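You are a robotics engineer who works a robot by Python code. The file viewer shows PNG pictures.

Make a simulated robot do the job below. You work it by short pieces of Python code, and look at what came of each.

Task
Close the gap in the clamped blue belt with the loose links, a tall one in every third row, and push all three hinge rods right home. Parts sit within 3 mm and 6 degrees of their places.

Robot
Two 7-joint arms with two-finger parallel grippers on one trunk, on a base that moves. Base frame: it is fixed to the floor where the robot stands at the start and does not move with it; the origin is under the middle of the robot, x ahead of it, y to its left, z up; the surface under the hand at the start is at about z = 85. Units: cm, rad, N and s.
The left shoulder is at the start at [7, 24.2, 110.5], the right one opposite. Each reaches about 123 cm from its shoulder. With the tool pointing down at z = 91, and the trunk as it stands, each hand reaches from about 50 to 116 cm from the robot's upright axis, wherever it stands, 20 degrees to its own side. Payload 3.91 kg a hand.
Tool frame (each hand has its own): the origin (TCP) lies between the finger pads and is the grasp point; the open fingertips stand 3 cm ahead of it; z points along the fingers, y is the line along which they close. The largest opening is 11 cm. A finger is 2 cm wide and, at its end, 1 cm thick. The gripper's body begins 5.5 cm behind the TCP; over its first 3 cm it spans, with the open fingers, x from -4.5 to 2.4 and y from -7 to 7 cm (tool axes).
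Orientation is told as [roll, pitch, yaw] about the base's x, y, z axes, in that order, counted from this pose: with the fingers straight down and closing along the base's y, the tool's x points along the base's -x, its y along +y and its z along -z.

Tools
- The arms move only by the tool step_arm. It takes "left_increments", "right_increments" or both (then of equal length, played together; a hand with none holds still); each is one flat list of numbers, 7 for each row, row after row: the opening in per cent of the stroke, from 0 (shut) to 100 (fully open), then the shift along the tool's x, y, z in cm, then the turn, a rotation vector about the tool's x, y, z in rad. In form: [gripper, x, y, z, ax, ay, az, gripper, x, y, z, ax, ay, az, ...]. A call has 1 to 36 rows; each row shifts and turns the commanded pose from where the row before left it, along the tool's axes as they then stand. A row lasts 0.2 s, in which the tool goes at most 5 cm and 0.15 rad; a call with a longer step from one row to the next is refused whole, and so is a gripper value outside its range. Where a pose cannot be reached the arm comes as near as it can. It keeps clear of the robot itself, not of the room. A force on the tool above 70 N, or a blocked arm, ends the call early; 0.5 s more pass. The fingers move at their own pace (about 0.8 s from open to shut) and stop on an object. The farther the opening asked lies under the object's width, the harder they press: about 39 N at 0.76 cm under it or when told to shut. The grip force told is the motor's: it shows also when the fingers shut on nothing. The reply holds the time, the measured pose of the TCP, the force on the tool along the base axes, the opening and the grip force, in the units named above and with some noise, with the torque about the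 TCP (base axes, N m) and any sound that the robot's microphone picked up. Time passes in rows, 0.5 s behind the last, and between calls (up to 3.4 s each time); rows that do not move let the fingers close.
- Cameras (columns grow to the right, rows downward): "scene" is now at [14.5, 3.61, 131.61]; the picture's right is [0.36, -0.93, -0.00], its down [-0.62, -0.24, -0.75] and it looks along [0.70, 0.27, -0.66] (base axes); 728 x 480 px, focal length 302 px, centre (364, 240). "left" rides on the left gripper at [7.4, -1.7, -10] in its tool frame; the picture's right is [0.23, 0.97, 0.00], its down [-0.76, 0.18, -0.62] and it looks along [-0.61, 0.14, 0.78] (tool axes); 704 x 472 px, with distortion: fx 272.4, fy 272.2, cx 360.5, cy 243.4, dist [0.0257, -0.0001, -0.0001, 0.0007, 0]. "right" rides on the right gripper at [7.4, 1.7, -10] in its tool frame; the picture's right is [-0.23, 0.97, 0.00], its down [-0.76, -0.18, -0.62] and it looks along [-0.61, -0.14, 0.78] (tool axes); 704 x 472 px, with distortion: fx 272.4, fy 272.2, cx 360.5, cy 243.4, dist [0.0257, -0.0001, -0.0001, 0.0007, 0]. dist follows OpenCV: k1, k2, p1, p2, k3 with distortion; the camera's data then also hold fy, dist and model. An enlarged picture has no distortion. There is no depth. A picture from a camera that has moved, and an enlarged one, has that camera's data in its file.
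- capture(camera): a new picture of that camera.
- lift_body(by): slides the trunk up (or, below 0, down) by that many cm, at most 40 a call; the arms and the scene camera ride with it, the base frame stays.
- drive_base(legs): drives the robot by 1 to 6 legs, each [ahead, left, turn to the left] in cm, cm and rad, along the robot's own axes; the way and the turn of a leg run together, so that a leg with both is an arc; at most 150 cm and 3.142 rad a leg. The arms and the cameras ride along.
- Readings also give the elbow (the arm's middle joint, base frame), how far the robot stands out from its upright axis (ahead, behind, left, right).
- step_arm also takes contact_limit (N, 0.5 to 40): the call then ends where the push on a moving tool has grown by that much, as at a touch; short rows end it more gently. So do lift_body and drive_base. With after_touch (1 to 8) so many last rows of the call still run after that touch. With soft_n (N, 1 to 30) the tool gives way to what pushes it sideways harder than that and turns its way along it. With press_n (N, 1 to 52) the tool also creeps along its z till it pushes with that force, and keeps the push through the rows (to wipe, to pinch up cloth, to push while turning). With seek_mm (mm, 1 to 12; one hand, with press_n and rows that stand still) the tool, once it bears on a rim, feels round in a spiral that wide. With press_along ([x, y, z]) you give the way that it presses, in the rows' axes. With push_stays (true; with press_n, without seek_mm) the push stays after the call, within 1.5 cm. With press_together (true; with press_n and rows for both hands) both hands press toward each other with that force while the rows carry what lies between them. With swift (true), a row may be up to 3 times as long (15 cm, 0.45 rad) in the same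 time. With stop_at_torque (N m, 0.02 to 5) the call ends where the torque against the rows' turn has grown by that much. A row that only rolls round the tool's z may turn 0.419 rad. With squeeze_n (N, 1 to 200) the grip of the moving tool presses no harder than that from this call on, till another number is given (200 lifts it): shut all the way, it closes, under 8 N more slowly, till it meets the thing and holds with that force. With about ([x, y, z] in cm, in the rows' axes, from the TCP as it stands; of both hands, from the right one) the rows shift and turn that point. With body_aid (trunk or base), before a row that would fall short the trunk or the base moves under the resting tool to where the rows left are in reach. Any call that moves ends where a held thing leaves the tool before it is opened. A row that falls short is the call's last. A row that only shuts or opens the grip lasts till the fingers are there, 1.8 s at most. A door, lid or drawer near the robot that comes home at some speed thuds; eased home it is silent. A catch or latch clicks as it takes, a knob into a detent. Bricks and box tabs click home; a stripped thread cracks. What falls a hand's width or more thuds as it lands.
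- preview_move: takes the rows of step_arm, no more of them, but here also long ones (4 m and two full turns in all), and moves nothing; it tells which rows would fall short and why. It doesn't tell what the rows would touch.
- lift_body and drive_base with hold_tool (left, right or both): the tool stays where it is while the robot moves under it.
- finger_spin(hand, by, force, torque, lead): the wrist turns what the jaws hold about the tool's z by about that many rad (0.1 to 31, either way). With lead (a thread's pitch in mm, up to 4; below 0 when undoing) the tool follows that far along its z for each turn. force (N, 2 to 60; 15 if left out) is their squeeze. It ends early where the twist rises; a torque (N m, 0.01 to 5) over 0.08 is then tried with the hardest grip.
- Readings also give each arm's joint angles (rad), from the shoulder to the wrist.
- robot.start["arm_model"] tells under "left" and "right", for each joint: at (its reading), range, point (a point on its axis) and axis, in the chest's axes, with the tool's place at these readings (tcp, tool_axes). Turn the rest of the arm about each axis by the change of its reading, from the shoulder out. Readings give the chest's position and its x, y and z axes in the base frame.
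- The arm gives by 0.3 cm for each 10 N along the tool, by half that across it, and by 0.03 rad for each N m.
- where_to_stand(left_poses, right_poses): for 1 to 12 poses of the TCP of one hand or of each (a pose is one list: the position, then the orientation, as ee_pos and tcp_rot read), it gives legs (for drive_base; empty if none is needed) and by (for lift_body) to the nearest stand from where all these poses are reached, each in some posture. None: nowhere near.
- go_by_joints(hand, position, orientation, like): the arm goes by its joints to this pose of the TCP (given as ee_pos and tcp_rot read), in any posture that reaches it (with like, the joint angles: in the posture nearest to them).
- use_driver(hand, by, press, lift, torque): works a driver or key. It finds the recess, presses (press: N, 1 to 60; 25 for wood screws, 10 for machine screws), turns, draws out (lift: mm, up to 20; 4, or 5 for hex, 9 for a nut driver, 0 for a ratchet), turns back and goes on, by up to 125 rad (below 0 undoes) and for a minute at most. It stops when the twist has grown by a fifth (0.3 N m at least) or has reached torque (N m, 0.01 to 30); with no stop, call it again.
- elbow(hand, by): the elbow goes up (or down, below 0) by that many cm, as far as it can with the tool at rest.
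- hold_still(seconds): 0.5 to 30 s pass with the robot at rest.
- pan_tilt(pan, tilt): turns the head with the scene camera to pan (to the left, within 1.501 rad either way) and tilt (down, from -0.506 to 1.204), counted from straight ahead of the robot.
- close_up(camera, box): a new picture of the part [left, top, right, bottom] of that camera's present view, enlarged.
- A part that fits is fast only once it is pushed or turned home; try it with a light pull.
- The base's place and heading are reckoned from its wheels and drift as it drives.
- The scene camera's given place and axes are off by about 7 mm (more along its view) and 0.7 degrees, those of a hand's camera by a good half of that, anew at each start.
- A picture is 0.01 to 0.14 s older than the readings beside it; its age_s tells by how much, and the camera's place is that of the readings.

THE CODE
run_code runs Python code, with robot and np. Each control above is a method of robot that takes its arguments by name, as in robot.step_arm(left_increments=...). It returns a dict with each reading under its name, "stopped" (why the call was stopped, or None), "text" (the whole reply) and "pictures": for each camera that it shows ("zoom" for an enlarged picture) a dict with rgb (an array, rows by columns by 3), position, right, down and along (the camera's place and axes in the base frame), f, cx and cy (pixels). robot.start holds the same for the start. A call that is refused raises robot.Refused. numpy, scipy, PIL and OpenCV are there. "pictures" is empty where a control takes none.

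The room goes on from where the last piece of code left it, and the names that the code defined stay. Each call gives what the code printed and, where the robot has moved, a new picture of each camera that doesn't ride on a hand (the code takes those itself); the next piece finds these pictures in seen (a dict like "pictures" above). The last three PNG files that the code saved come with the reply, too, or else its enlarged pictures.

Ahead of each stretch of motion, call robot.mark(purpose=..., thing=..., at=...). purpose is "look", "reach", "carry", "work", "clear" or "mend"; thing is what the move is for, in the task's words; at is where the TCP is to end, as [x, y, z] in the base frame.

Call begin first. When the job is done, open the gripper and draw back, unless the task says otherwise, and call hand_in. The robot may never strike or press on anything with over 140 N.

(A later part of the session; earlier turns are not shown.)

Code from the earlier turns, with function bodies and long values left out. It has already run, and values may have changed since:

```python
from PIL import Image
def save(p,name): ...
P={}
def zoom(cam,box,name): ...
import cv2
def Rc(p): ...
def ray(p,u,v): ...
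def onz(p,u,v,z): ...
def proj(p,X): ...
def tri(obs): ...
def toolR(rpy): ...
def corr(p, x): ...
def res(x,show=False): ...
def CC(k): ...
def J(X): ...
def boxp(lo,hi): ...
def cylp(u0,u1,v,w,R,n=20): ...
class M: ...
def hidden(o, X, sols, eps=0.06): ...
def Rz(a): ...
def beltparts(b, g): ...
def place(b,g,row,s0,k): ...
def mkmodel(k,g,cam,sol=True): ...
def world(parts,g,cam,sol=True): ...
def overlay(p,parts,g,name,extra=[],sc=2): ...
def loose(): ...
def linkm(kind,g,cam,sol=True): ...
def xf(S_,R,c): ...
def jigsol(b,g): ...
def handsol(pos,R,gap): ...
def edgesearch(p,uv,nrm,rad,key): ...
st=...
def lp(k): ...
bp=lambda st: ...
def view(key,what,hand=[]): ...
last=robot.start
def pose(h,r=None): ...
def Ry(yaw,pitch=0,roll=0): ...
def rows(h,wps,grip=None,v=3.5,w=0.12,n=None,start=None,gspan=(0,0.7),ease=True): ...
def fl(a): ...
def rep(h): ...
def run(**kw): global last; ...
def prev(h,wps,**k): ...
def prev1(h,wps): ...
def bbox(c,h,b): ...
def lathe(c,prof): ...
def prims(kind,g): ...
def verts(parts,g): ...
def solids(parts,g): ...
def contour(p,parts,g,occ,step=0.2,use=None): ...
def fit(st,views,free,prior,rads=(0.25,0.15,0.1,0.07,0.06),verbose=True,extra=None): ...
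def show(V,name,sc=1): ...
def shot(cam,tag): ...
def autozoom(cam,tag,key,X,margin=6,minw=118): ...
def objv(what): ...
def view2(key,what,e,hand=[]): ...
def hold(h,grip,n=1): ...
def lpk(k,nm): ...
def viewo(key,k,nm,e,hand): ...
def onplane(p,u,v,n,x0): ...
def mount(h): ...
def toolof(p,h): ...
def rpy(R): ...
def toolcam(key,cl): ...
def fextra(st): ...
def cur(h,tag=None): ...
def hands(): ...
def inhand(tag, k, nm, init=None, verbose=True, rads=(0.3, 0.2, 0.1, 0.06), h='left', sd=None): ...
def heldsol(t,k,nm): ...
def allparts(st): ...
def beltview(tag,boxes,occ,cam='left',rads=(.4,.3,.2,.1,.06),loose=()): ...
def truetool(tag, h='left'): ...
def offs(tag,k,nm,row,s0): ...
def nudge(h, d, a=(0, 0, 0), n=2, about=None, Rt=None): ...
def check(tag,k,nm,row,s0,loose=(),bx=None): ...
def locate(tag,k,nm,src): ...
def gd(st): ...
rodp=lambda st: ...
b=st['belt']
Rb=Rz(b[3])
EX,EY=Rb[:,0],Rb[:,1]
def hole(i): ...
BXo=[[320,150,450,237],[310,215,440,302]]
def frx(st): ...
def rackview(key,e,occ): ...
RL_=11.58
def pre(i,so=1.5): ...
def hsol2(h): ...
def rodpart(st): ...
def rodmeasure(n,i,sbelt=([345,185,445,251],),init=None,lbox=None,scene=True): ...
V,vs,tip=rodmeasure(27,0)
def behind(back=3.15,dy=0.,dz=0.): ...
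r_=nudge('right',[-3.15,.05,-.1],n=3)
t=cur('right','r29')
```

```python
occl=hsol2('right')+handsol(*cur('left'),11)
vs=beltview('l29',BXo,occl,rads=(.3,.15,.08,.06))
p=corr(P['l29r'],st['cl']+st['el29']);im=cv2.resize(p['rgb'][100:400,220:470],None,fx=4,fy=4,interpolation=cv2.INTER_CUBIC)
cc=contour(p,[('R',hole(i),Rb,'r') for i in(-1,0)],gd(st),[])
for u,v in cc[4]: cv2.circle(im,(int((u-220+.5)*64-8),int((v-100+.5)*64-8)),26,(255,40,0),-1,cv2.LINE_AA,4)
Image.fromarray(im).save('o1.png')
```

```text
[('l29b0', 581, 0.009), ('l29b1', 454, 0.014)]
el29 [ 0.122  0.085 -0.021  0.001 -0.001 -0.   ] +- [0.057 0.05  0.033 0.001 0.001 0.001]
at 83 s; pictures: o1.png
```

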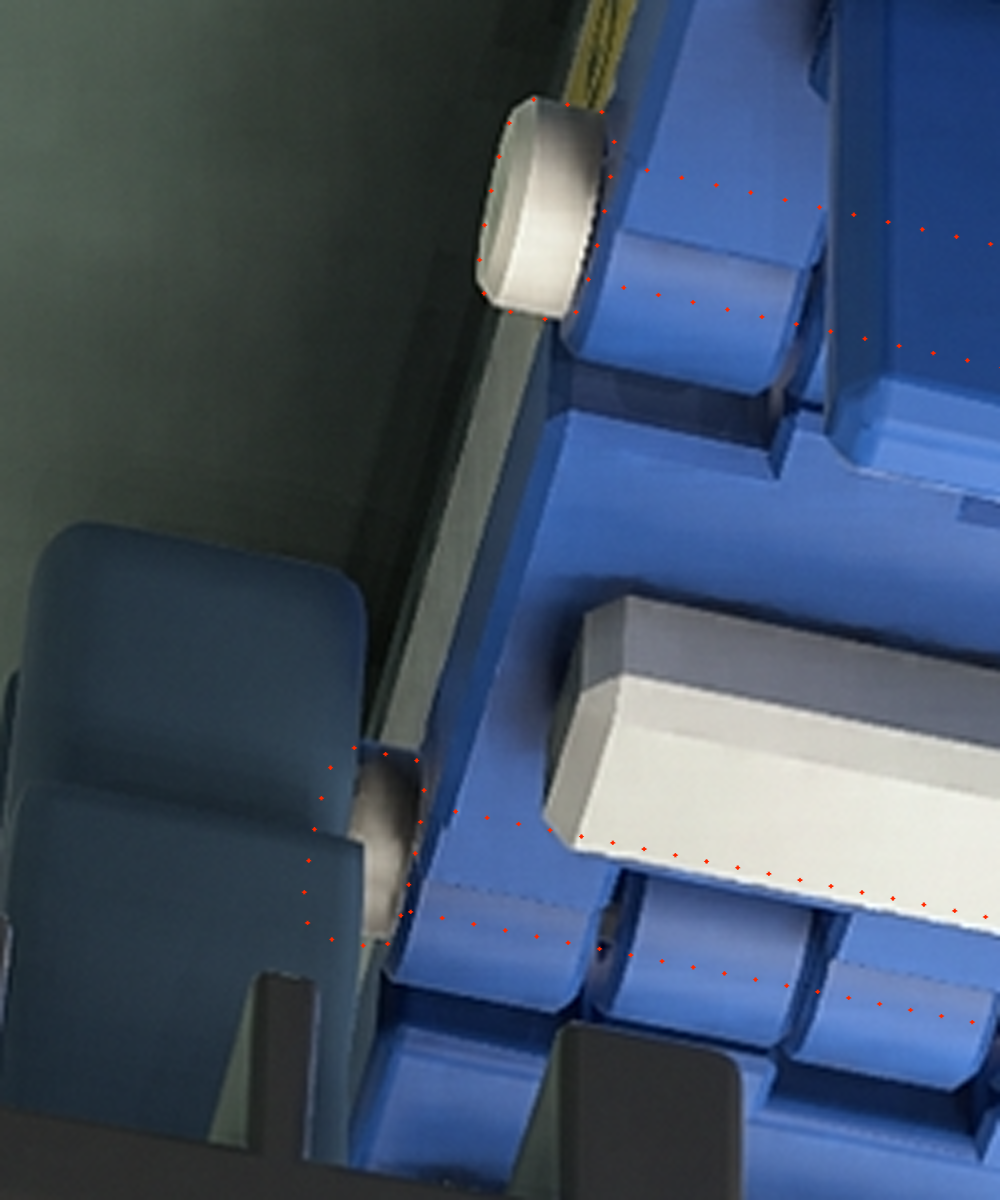

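```python
FKO=np.array([.12,.02,.27])
def torod(i,name):
    t=cur('right');r0=np.r_[st['R%d'%i][:2],st['zr'][0]+1.7]+EX*1.22+FKO
    robot.mark(purpose='reach',thing=name,at=[float(x) for x in r0])
    run(right=rows('right',[(t[0]-EX*2.5+[0,0,.3],Ry(b[3])),(t[0]-EX*8-EY*9+[0,0,2.5],Ry(b[3])),(r0+EY*4+[0,0,5],Ry(b[3])),(r0+[0,0,3.3],Ry(b[3]))],start=t,grip=20,gspan=(.3,.7),v=3.3))
def rodloc(i,n):
    tag='r%d'%n;t=cur('right',tag);zoom('right',[275,130,445,244],tag+'f');zoom('right',[130,130,450,345],tag+'w');occ=hands();e='e'+tag;st[e]=np.array([0,-.25,.1,0,0,0.])
    vq=[rackview(tag+'f',e,occ),rackview(tag+'w',e,occ)]
    for v in vq: v['use']=['R%d'%j for j in range(i,3)]
    fit(st,vq,[e],{e:(st[e].copy(),[.2,.15,.15]+[.003]*3)},rads=(.5,.4,.3,.2,.1,.06))
    tt=truetool(tag,'right');d=tt[1].T@(np.r_[st['R%d'%i][:2],st['zr']]-tt[0]);print('rod in tool',d,rpy(tt[1]),t[0]-tt[0]);show(vq[0],'o1.png');return d,rpy(tt[1])
torod(1,'second hinge rod');d,a=rodloc(1,30)
cur('left','l30');vs=beltview('l30',BXo,handsol(*cur('left'),11),loose=(10,11,12));save(P['l30b1'],'o2.png')
zoom('scene',[270,180,390,259],'s30');save(P['s30'],'o3.png')
```

```text
right t 86.3 pos [49.74, -4.4, 92.39] rot [0.005, 0.0, 0.141] F [-0.3, -1.1, 0.3] M [0.01, 0.04, 0.01] gap 2.2 0.0 stop None
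  > right joints allow a turn about the tool's z of: [4.538, -1.396]
[('r30f', 68, 0.015), ('r30w', 92, 0.017)]
er30 [ 0.145 -0.267  0.016  0.001  0.001 -0.001] +- [0.048 0.051 0.056 0.003 0.003 0.003]
rod in tool [1.242 0.052 4.99 ] [0.003 0.    0.142] [ 0.189 -0.175  0.182]
[('l30b0', 602, 0.008), ('l30b1', 857, 0.008)]
el30 [ 0.069  0.064 -0.02  -0.    -0.    -0.   ] +- [0.041 0.035 0.027 0.001 0.001 0.001]
d10 [ 0.019  0.037 -0.001 -0.001] +- [0.016 0.026 0.005 0.02 ]
d11 [ 0.052  0.047  0.006 -0.001] +- [0.012 0.028 0.006 0.02 ]
d12 [-0.026  0.04   0.003  0.003] +- [0.013 0.029 0.004 0.019]
at 86 s; pictures: scene, o2.png, s30.png, o3.png
```

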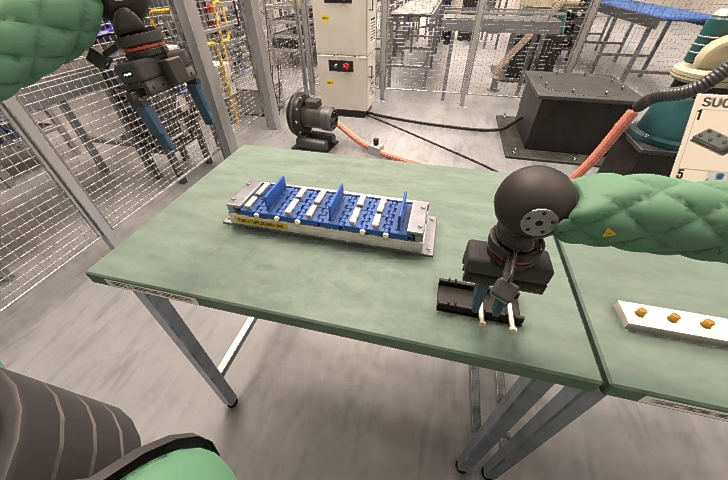

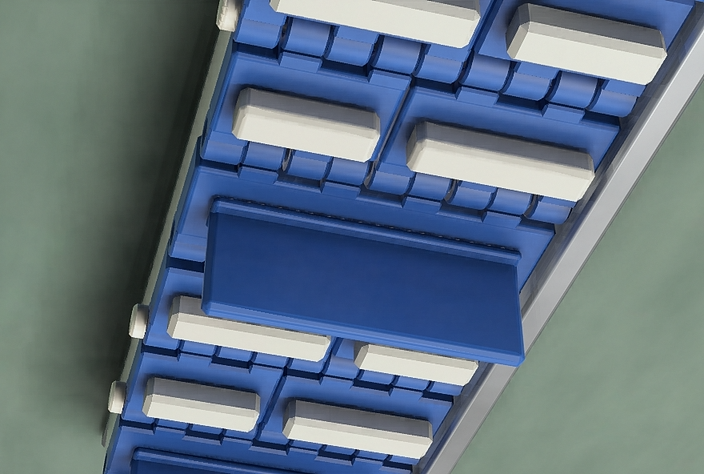

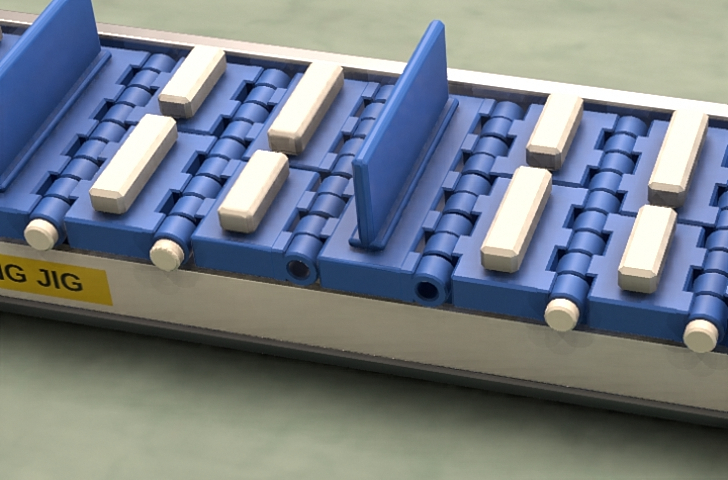

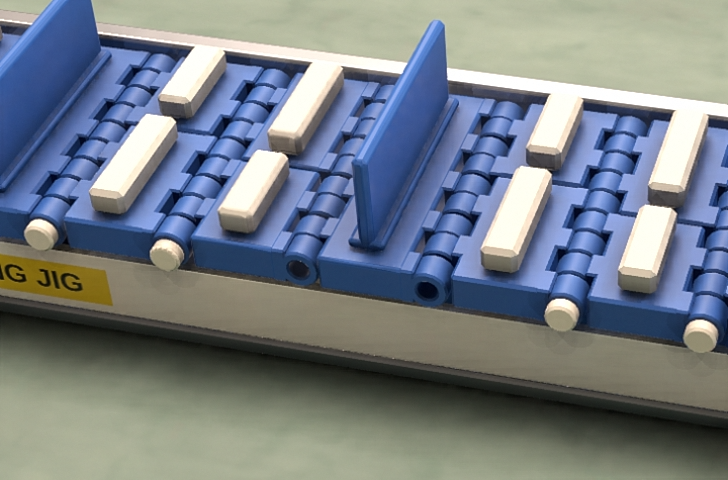

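```python
def takerod(d,a,i,n,name):
    d_=d-np.array([1.2,0,1.7]);dy=b[3]-a[2];run(right=np.array([[20,*(d_*f),0,0,-dy*f] for f in(.25,.4,.25,.1)]))
    run(right=hold('right',0,1),squeeze_n=25)
    tag='r%d'%n;t=cur('right',tag);V=inhand(tag,'R','hR',init=[1.2,0,1.7,0,0,0],h='right',sd=[.3,.1,.08,.001,.005,.02]);show(V,'o3.png')
    assert .4<last['right_finger_gap']<.75
    x=hole(i)-EX*(RL_-st['hR'][0]+1.3)+[0,0,2.0];robot.mark(purpose='carry',thing=name,at=[float(v) for v in x])
    run(right=rows('right',[(t[0]+[0,0,2.2],t[1]),(t[0]+EY*6+[0,0,4.5],Ry(b[3])),(x-EY*5-EX*1+[0,0,1.2],Ry(b[3])),(x,Ry(b[3]))],start=t,v=3.2))
takerod(d,a,1,31,'second hinge rod')
V,vs,tip=rodmeasure(32,1,sbelt=([350,185,450,251],));show(V[0],'o1.png');show(V[1],'o2.png')
```

```text
right t 87.5 pos [49.54, -4.31, 88.87] rot [0.005, 0.002, 0.139] F [0.8, -0.9, 0.1] M [0.0, 0.01, 0.0] gap 2.2 0.1 stop None
  > right joints allow a turn about the tool's z of: [4.538, -1.396]
right t 89.0 pos [49.52, -4.32, 88.86] rot [0.001, -0.003, 0.141] F [-1.0, 0.6, 0.4] M [0.05, -0.05, -0.03] gap 0.52 23.5 stop None
  > right joints allow a turn about the tool's z of: [4.538, -1.396]
[('r31hR', 15, 0.004)]
hR [ 1.15  -0.029  1.691  0.     0.    -0.   ] +- [0.044 0.031 0.078 0.001 0.005 0.02 ]
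right t 92.2 pos [47.45, 30.83, 91.83] rot [0.001, -0.002, 0.141] F [1.0, 0.2, -0.9] M [0.03, -0.01, -0.01] gap 0.52 24.1 stop None
  > right joints allow a turn about the tool's z of: [4.363, -1.571]
by arm [-12.952   0.168   0.613  -0.     -0.001]
[('l32b0', 603, 0.008), ('l32b1', 856, 0.009)]
el32 [ 0.102  0.06  -0.024 -0.    -0.    -0.001] +- [0.04  0.034 0.025 0.001 0.001 0.001]
[('s32b0', 620, 0.009)]
es32 [ 0.015 -0.027 -0.057 -0.    -0.     0.001] +- [0.104 0.114 0.083 0.002 0.002 0.001]
[('l32r', 102, 0.019), ('s32r', 23, 0.019)]
rod [-13.148  -4.954   0.493   0.005  -0.002] +- [0.036 0.022 0.028 0.005 0.004]
head [-13.148   0.124   0.493] tip [-1.568  0.101  0.437] pitch,yaw [ 0.005 -0.002]
at 92 s; pictures: scene, o3.png, o1.png, o2.png
```

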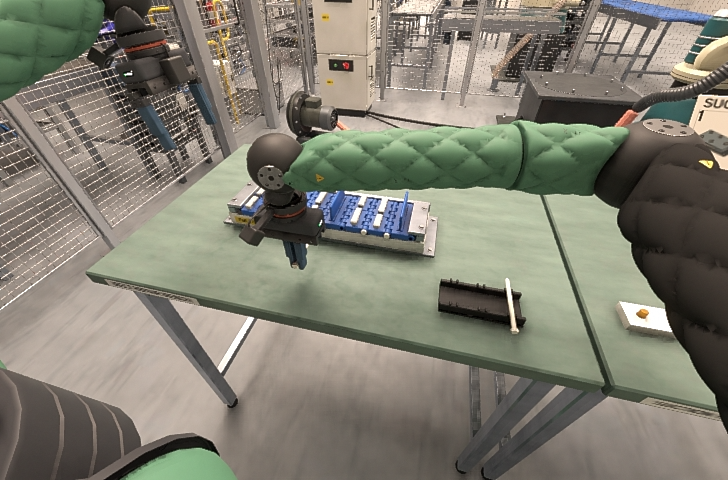

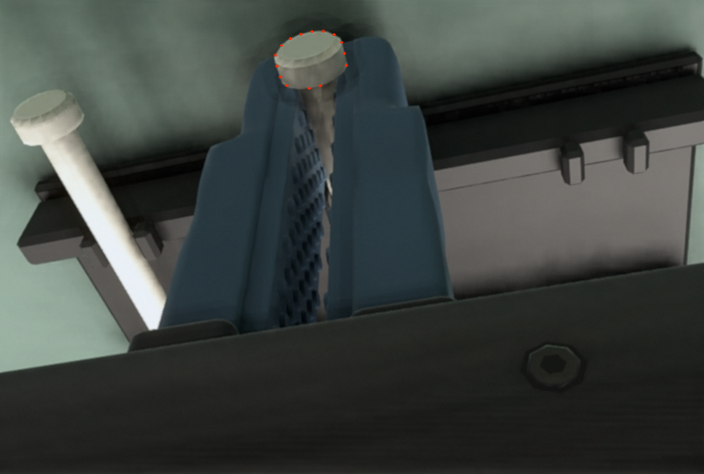

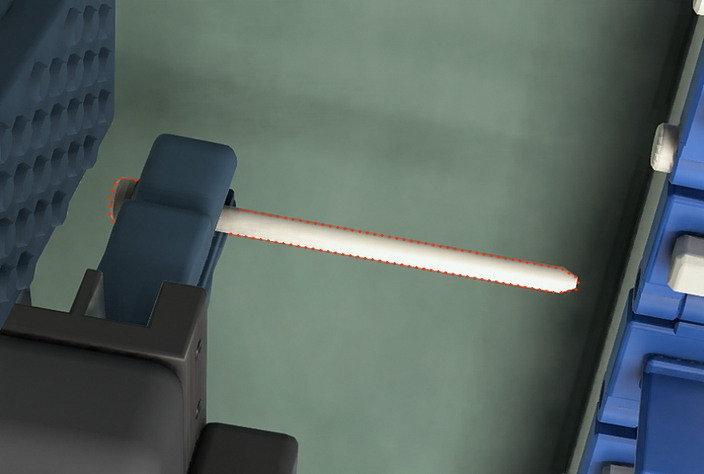

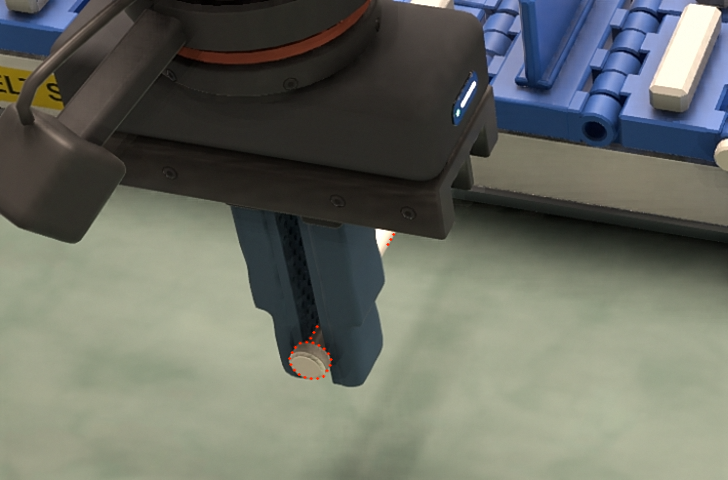

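```python
x=hole(1)-EX*1.3+[0,0,1.9];robot.mark(purpose='work',thing='second hinge rod',at=[float(v) for v in x])
run(right=nudge('right',[1.0,-.09,-.46],[0,-.003,0],n=3,about=st['hR'][:3]))
V,vs,tip=rodmeasure(33,1,sbelt=([350,185,450,251],));show(V[0],'o1.png')
```

```text
right t 93.1 pos [48.72, 30.78, 91.31] rot [0.001, -0.002, 0.141] F [0.5, -0.3, -1.2] M [0.03, 0.02, -0.01] gap 0.52 24.2 stop None
  > right joints allow a turn about the tool's z of: [4.363, -1.571]
by arm [-11.751  -0.102   0.017   0.001  -0.002]
[('l33b0', 602, 0.009), ('l33b1', 864, 0.008)]
el33 [ 0.09   0.056 -0.016 -0.    -0.    -0.001] +- [0.04  0.033 0.025 0.001 0.001 0.001]
[('s33b0', 618, 0.009)]
es33 [ 0.024 -0.023 -0.058 -0.    -0.     0.001] +- [0.105 0.114 0.084 0.002 0.002 0.001]
[('l33r', 103, 0.014), ('s33r', 21, 0.021)]
rod [-11.976  -5.098   0.025   0.007  -0.003] +- [0.032 0.024 0.029 0.005 0.004]
head [-11.976  -0.019   0.025] tip [-0.396 -0.051 -0.055] pitch,yaw [ 0.007 -0.003]
at 93 s; pictures: scene, o1.png
```

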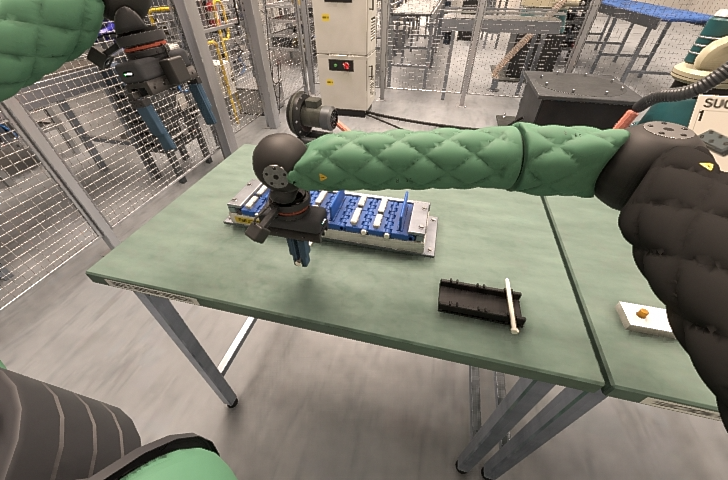

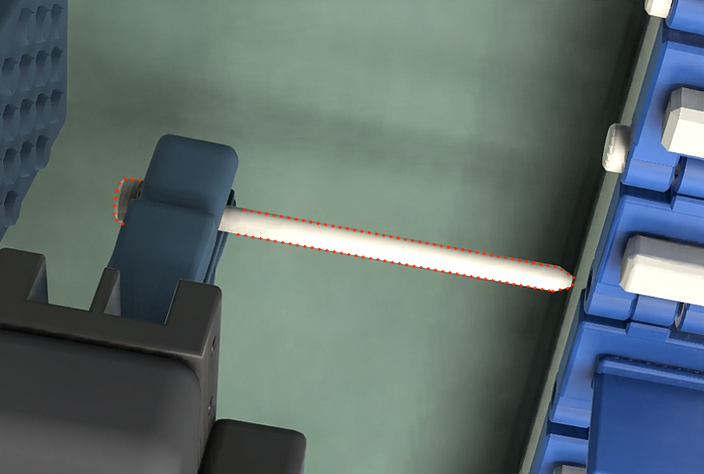

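```python
run(right=np.vstack([nudge('right',[.3,.05,0],[0,-.003,.002],n=1,about=st['hR'][:3]),nudge('right',[4.0,0,0],n=10)]),contact_limit=5)
V,vs,tip=rodmeasure(34,1,sbelt=([355,185,455,251],));show(V[0],'o1.png');show(V[1],'o2.png')
```

```text
right t 95.7 pos [52.68, 31.32, 91.32] rot [0.001, -0.005, 0.148] F [-0.4, 0.1, -0.6] M [0.02, 0.08, 0.03] gap 0.52 24.0 stop None
  > right joints allow a turn about the tool's z of: [4.712, -1.396]
by arm [-7.64  -0.165  0.155 -0.006  0.005]
[('l34b0', 602, 0.011), ('l34b1', 801, 0.018)]
el34 [ 0.118  0.088 -0.044  0.001 -0.001 -0.   ] +- [0.045 0.038 0.028 0.001 0.001 0.001]
[('s34b0', 553, 0.007)]
es34 [ 0.013 -0.06  -0.057 -0.001 -0.     0.   ] +- [0.109 0.121 0.096 0.002 0.002 0.001]
[('l34r', 63, 0.016), ('s34r', 22, 0.017)]
rod [-7.781 -5.155  0.044  0.     0.005] +- [0.034 0.023 0.033 0.007 0.003]
head [-7.781 -0.076  0.044] tip [ 3.798 -0.018  0.04 ] pitch,yaw [0.    0.005]
at 96 s; pictures: scene, o1.png, o2.png
```

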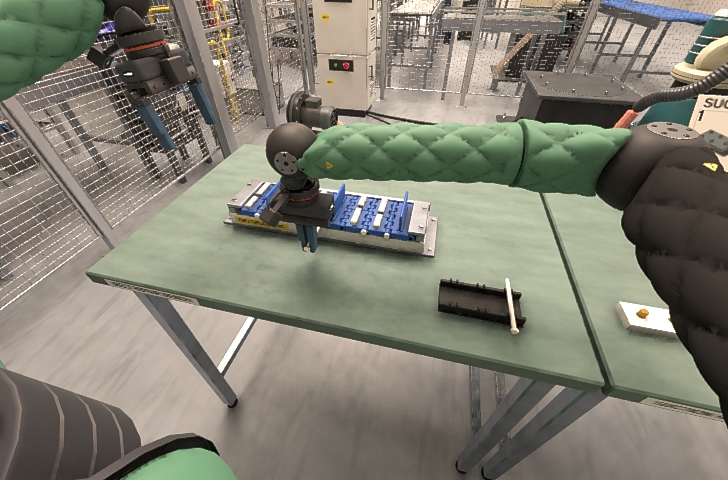

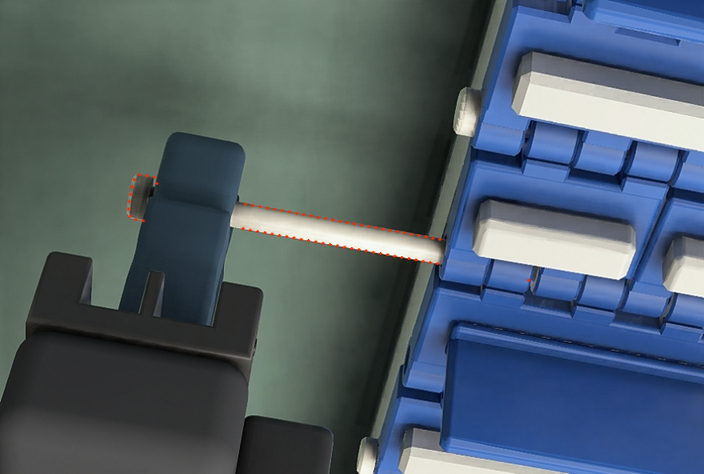

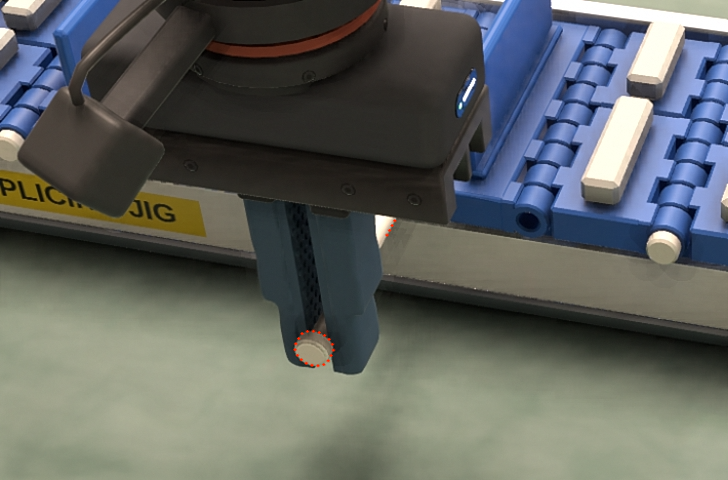

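```python
def feed(dx,dy,dz,dyaw=0):
    run(right=np.vstack([nudge('right',[.5,dy,dz],[0,0,dyaw],n=1),nudge('right',[dx-.5,0,0],n=10)]),contact_limit=8)
    return last['stopped'] is None
def slipback():
    run(right=hold('right',20,1))
    r_=nudge('right',[-3.15,0,-.05],n=3);r_[:,1:4]*=np.array([[.9],[1.35],[.75]]);run(right=r_)
    run(right=hold('right',0,1))
if feed(5.05,.09,-.05,-.003): slipback()
t=cur('right');print(Rb.T@(t[0]-hole(1)))
cur('left','l35');zoom('left',[290,195,408,274],'l35r');save(P['l35r'],'o1.png')
```

```text
right t 98.3 pos [57.85, 32.02, 91.34] rot [0.003, -0.011, 0.141] F [-0.9, -0.5, -0.2] M [0.04, 0.11, -0.05] gap 0.52 23.8 stop None
  > right joints allow a turn about the tool's z of: [4.538, -1.396]
right t 99.0 pos [57.72, 32.14, 91.31] rot [0.003, -0.009, 0.141] F [-0.4, 0.0, 1.1] M [-0.01, 0.02, 0.02] gap 2.27 0.0 stop None
  > right joints allow a turn about the tool's z of: [4.538, -1.396]
right t 100.1 pos [54.65, 31.89, 91.48] rot [0.003, -0.011, 0.141] F [0.0, 0.1, -0.2] M [0.02, 0.04, 0.01] gap 2.27 0.1 stop None
  > right joints allow a turn about the tool's z of: [4.538, -1.396]
right t 101.4 pos [54.7, 31.84, 91.52] rot [0.007, -0.004, 0.14] F [-0.2, -0.8, -0.3] M [-0.02, -0.01, 0.0] gap 0.0 15.7 stop None
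  > right joints allow a turn about the tool's z of: [4.538, -1.396]
[-4.505 -0.044  1.904]
at 101 s; pictures: scene, l35r.png, o1.png
```

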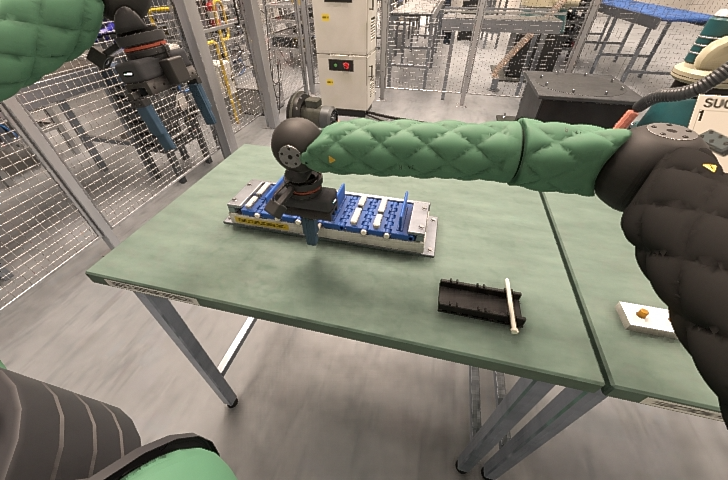

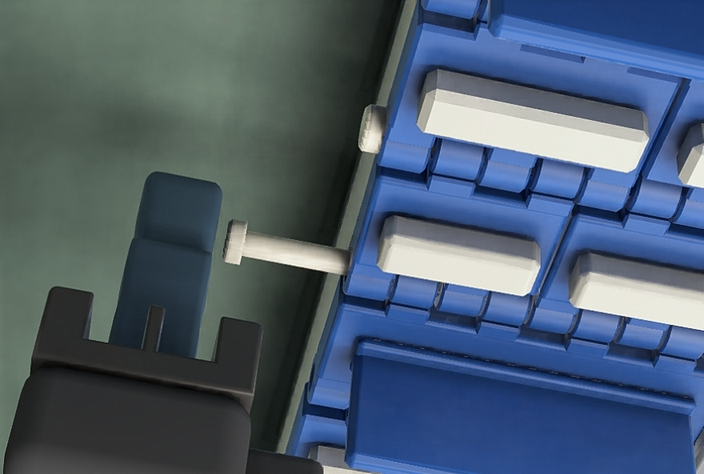

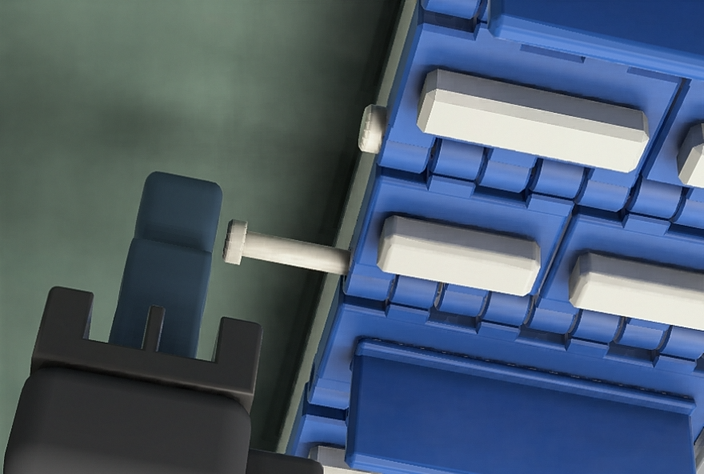

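```python
def homecheck(n,i,box):
    tag='l%d'%n;cur('left',tag);zoom('left',box,tag+'r');occl=hsol2('right')+handsol(*cur('left'),11);beltview(tag,BXo,occl,rads=(.3,.15,.08,.06))
    p=corr(P[tag+'r'],st['cl']+st['e'+tag]);c=proj(p,hole(i))[0].astype(int);x0,y0=max(c[0]-130,0),max(c[1]-180,0)
    im=cv2.resize(p['rgb'][y0:y0+260,x0:x0+260],None,fx=4,fy=4,interpolation=cv2.INTER_CUBIC)
    cc=contour(p,[('R',hole(j),Rb,'r') for j in(i-1,i)],gd(st),[])
    for u,v in cc[4]: cv2.circle(im,(int((u-x0+.5)*64-8),int((v-y0+.5)*64-8)),26,(255,40,0),-1,cv2.LINE_AA,4)
    Image.fromarray(im).save('o1.png')
run(right=np.vstack([nudge('right',[2.4,.05,-.05],n=5),nudge('right',[1.6,0,0],n=8)]),contact_limit=15)
t=cur('right');print(Rb.T@(t[0]-hole(1)));homecheck(36,1,[290,195,408,274])
```

```text
right t 104.6 pos [57.93, 32.18, 91.34] rot [0.009, -0.001, 0.141] F [-2.6, -0.5, 0.1] M [-0.02, 0.1, -0.04] gap 0.0 15.5 stop stopped in row 13 (right hand): the force on the tool changed by as much as was asked; the commanded pose now lies on the row's line, as far along as the tool got
  > right joints allow a turn about the tool's z of: [4.538, -1.396]
  > stopped in row 13 (right hand): the force on the tool changed by as much as was asked; the commanded pose now lies on the row's line, as far along as the tool got
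[-1.169  0.121  1.809]
[('l36b0', 608, 0.012), ('l36b1', 558, 0.02)]
el36 [ 0.152  0.087 -0.053  0.    -0.002 -0.001] +- [0.053 0.044 0.03  0.001 0.001 0.001]
at 105 s; pictures: scene, l36r.png, o1.png
```

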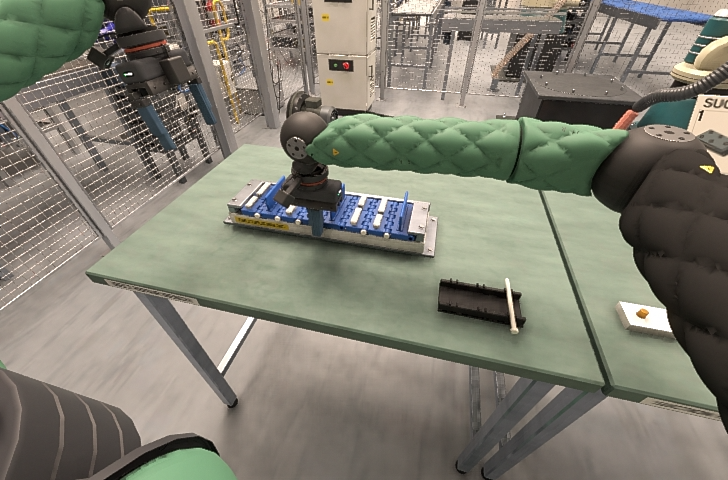

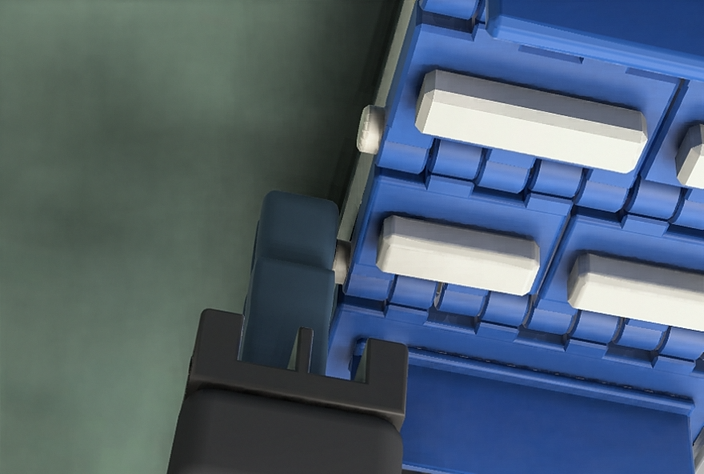

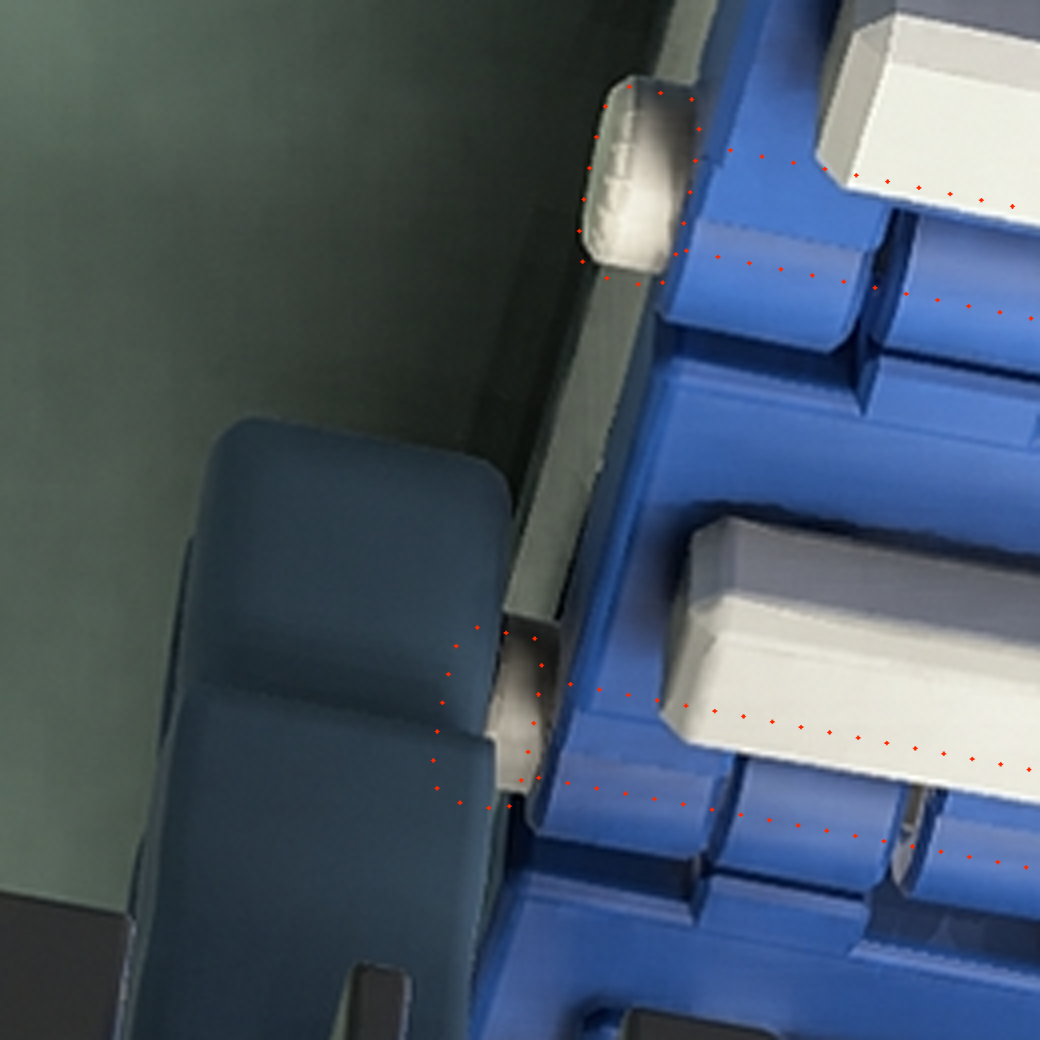

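```python
torod(2,'third hinge rod');d,a=rodloc(2,37)
cur('left','l37');vs=beltview('l37',BXo,handsol(*cur('left'),11),loose=(10,11,12))
zoom('scene',[270,180,390,259],'s37');show(dict(key='r37f',cam=lambda st:corr(P['r37f'],st['cr']+st['er37']),parts=rodp,occ=lambda st:[],use=['R2']),'o1.png');save(P['l37b1'],'o2.png')
```

```text
right t 108.4 pos [50.4, -9.29, 92.32] rot [-0.003, -0.008, 0.141] F [0.4, 0.0, 0.0] M [0.01, -0.02, 0.0] gap 2.21 0.0 stop None
  > right joints allow a turn about the tool's z of: [4.538, -1.222]
[('r37f', 65, 0.014), ('r37w', 73, 0.017)]
er37 [-0.069 -0.291  0.156  0.001  0.001 -0.001] +- [0.049 0.063 0.13  0.003 0.003 0.003]
rod in tool [ 1.406 -0.045  4.764] [-0.002 -0.007  0.142] [0.138 0.051 0.308]
[('l37b0', 604, 0.008), ('l37b1', 853, 0.007)]
el37 [ 0.094  0.057 -0.02  -0.    -0.    -0.001] +- [0.041 0.035 0.027 0.001 0.001 0.001]
d10 [ 0.039  0.102  0.009 -0.001] +- [0.017 0.026 0.005 0.02 ]
d11 [ 0.089  0.137  0.022 -0.001] +- [0.012 0.028 0.006 0.02 ]
d12 [ 0.056  0.021 -0.     0.   ] +- [0.013 0.029 0.004 0.019]
at 108 s; pictures: scene, s37.png, o1.png, o2.png
```

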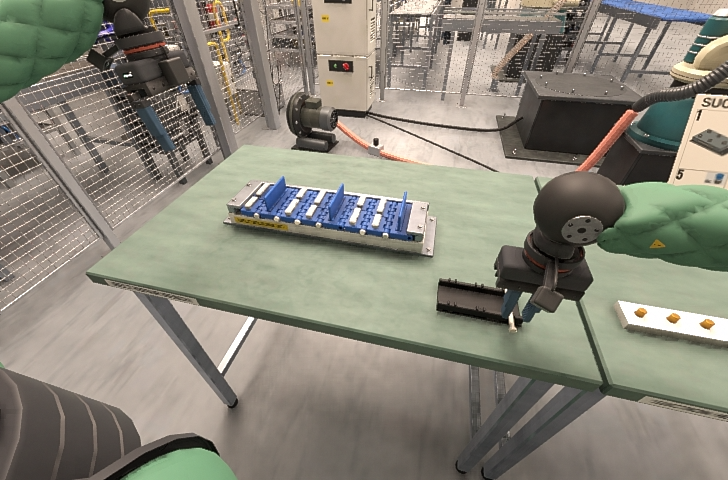

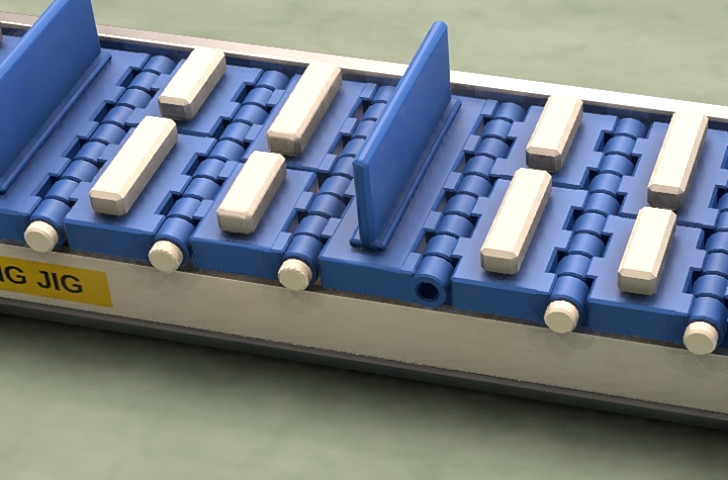

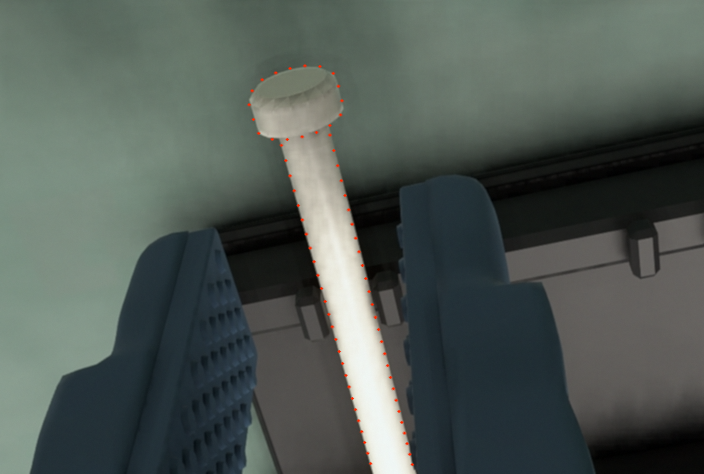

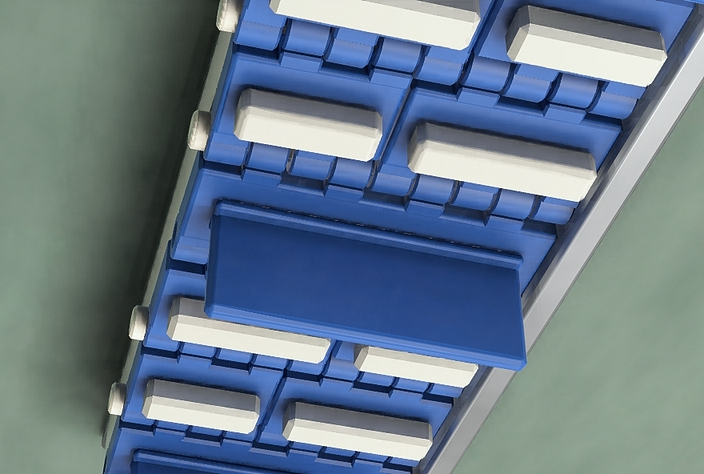

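```python
takerod(np.array([1.32,-.03,4.88]),a,2,38,'third hinge rod')
V,vs,tip=rodmeasure(39,2,sbelt=([360,185,460,251],));show(V[0],'o1.png');show(V[1],'o2.png')
```

```text
right t 109.5 pos [50.29, -9.4, 89.3] rot [-0.003, -0.008, 0.141] F [0.5, 1.0, 0.2] M [0.0, -0.02, 0.0] gap 2.21 0.0 stop None
  > right joints allow a turn about the tool's z of: [4.712, -1.222]
right t 111.1 pos [50.3, -9.37, 89.29] rot [-0.005, -0.006, 0.142] F [0.7, 1.6, -0.2] M [0.04, -0.06, 0.01] gap 0.54 24.0 stop None
  > right joints allow a turn about the tool's z of: [4.712, -1.222]
[('r38hR', 18, 0.007)]
hR [ 1.305  0.007  1.71   0.    -0.    -0.   ] +- [0.043 0.029 0.077 0.001 0.005 0.02 ]
right t 114.4 pos [48.25, 25.57, 91.51] rot [0.002, -0.003, 0.144] F [0.3, 0.3, 0.2] M [-0.01, 0.01, -0.02] gap 0.54 24.4 stop None
  > right joints allow a turn about the tool's z of: [4.363, -1.571]
by arm [-12.998   0.036   0.247  -0.003  -0.   ]
[('l39b0', 602, 0.009), ('l39b1', 865, 0.009)]
el39 [ 0.093  0.049 -0.019 -0.    -0.    -0.   ] +- [0.04  0.034 0.025 0.001 0.001 0.001]
[('s39b0', 492, 0.008)]
es39 [ 0.023 -0.042 -0.002 -0.001 -0.     0.   ] +- [0.112 0.126 0.116 0.002 0.002 0.001]
[('l39r', 104, 0.03), ('s39r', 12, 0.031)]
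rod [-13.014 -10.196  -0.107   0.     -0.   ] +- [0.041 0.038 0.039 0.006 0.004]
head [-13.014  -0.038  -0.107] tip [-1.434 -0.041 -0.108] pitch,yaw [ 0. -0.]
at 114 s; pictures: scene, o3.png, o1.png, o2.png
```

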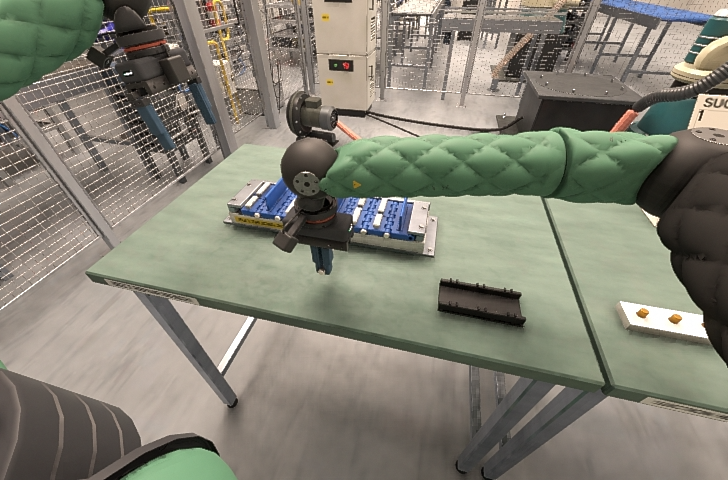

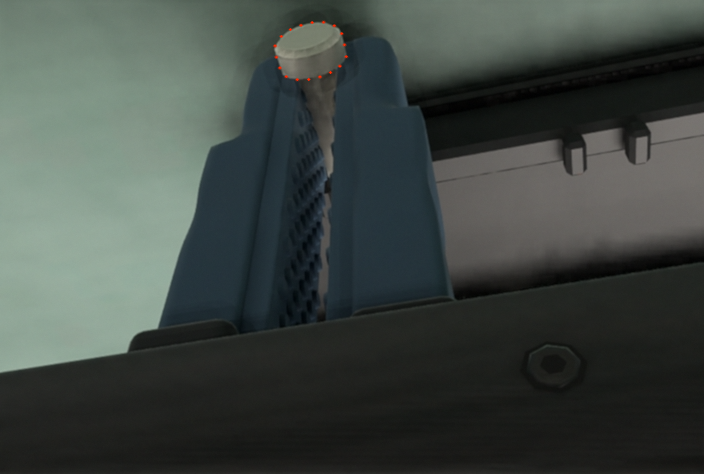

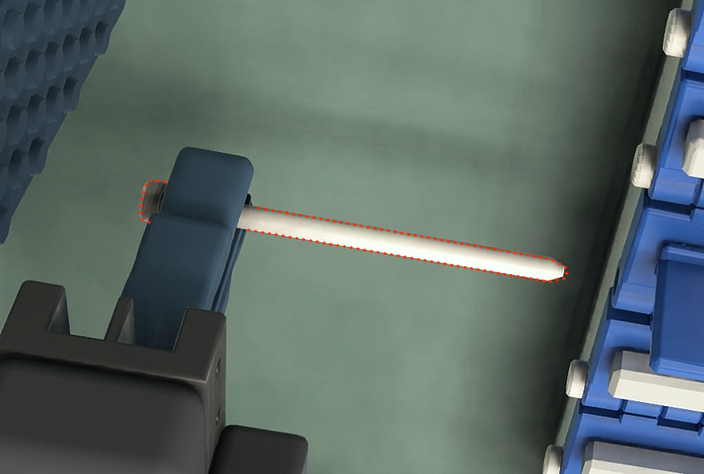

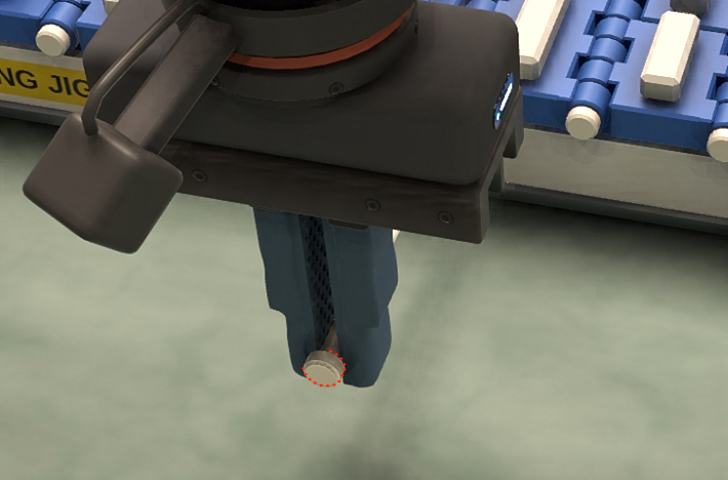

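```python
V[1]['occ']=lambda st:[xf(boxp([-30,-9,-30],[1.25,9,9]),*cur('right')[::-1])]
st['rod'][:3]+=[0,.05,.08];q0=st['rod'].copy()
fit(st,V,['rod'],{'rod':(q0,[.3,.2,.3,.03,.004])},rads=(.15,.12,.1,.06))
k,c,R,_=rodpart(st)[0];print(Rb.T@(c-hole(2)),Rb.T@(c+R[:,0]*RL_-hole(2)))
p=V[1]['cam'](st);im=cv2.resize(p['rgb'][200:410,250:460],None,fx=5,fy=5,interpolation=cv2.INTER_CUBIC)
cc=contour(p,rodpart(st),gd(st),[])
for u,v in cc[4]: cv2.circle(im,(int((u-250+.5)*80-8),int((v-200+.5)*80-8)),26,(255,40,0),-1,cv2.LINE_AA,4)
Image.fromarray(im).save('o1.png')
```

```text
[('l39r', 105, 0.029), ('s39r', 17, 0.014)]
rod [-13.055 -10.207  -0.115   0.001  -0.   ] +- [0.035 0.026 0.03  0.005 0.004]
[-13.055  -0.049  -0.115] [-1.475 -0.054 -0.125]
at 114 s; pictures: o1.png
```

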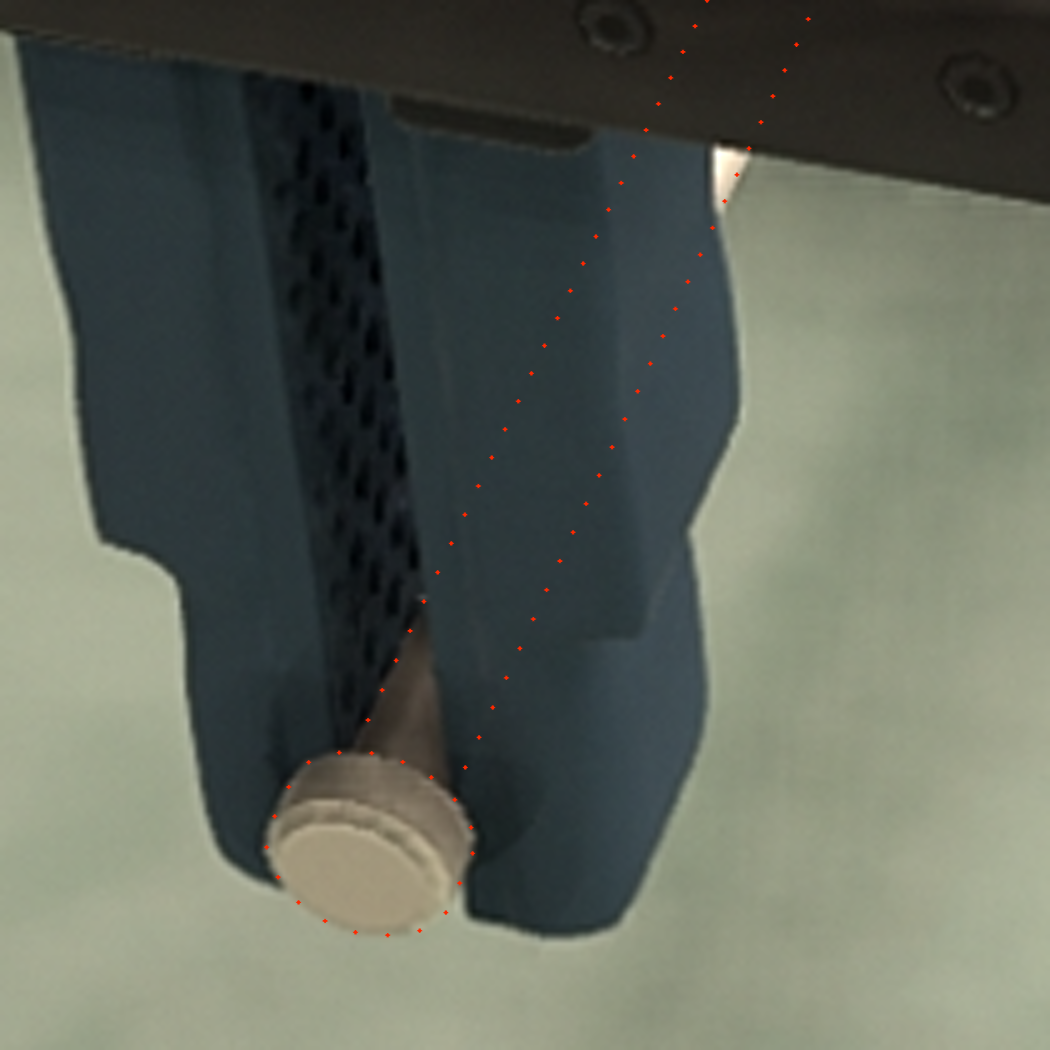

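```python
x=hole(2)-EX*1.3+[0,0,1.9];robot.mark(purpose='work',thing='third hinge rod',at=[float(v) for v in x])
run(right=np.vstack([nudge('right',[.8,.06,.11],n=2),nudge('right',[4.0,0,0],n=10)]),contact_limit=5)
V,vs,tip=rodmeasure(40,2,sbelt=([360,185,460,251],));show(V[0],'o1.png');show(V[1],'o2.png')
```

```text
right t 117.1 pos [53.16, 26.41, 91.7] rot [0.0, -0.002, 0.142] F [-0.4, -0.8, -0.2] M [0.02, 0.03, -0.01] gap 0.54 23.8 stop None
  > right joints allow a turn about the tool's z of: [4.363, -1.396]
by arm [-8.041 -0.041  0.401 -0.002  0.001]
[('l40b0', 605, 0.008), ('l40b1', 858, 0.01)]
el40 [ 0.077  0.059 -0.017 -0.     0.    -0.   ] +- [0.04  0.034 0.025 0.001 0.001 0.001]
[('s40b0', 501, 0.007)]
es40 [ 0.034 -0.041 -0.008 -0.    -0.     0.   ] +- [0.111 0.126 0.112 0.002 0.002 0.001]
[('l40r', 61, 0.025), ('s40r', 17, 0.013)]
rod [ -8.105 -10.141   0.042  -0.019   0.001] +- [0.03  0.027 0.03  0.008 0.004]
head [-8.105  0.017  0.042] tip [3.473 0.024 0.261] pitch,yaw [-0.019  0.001]
at 117 s; pictures: scene, o1.png, o2.png
```

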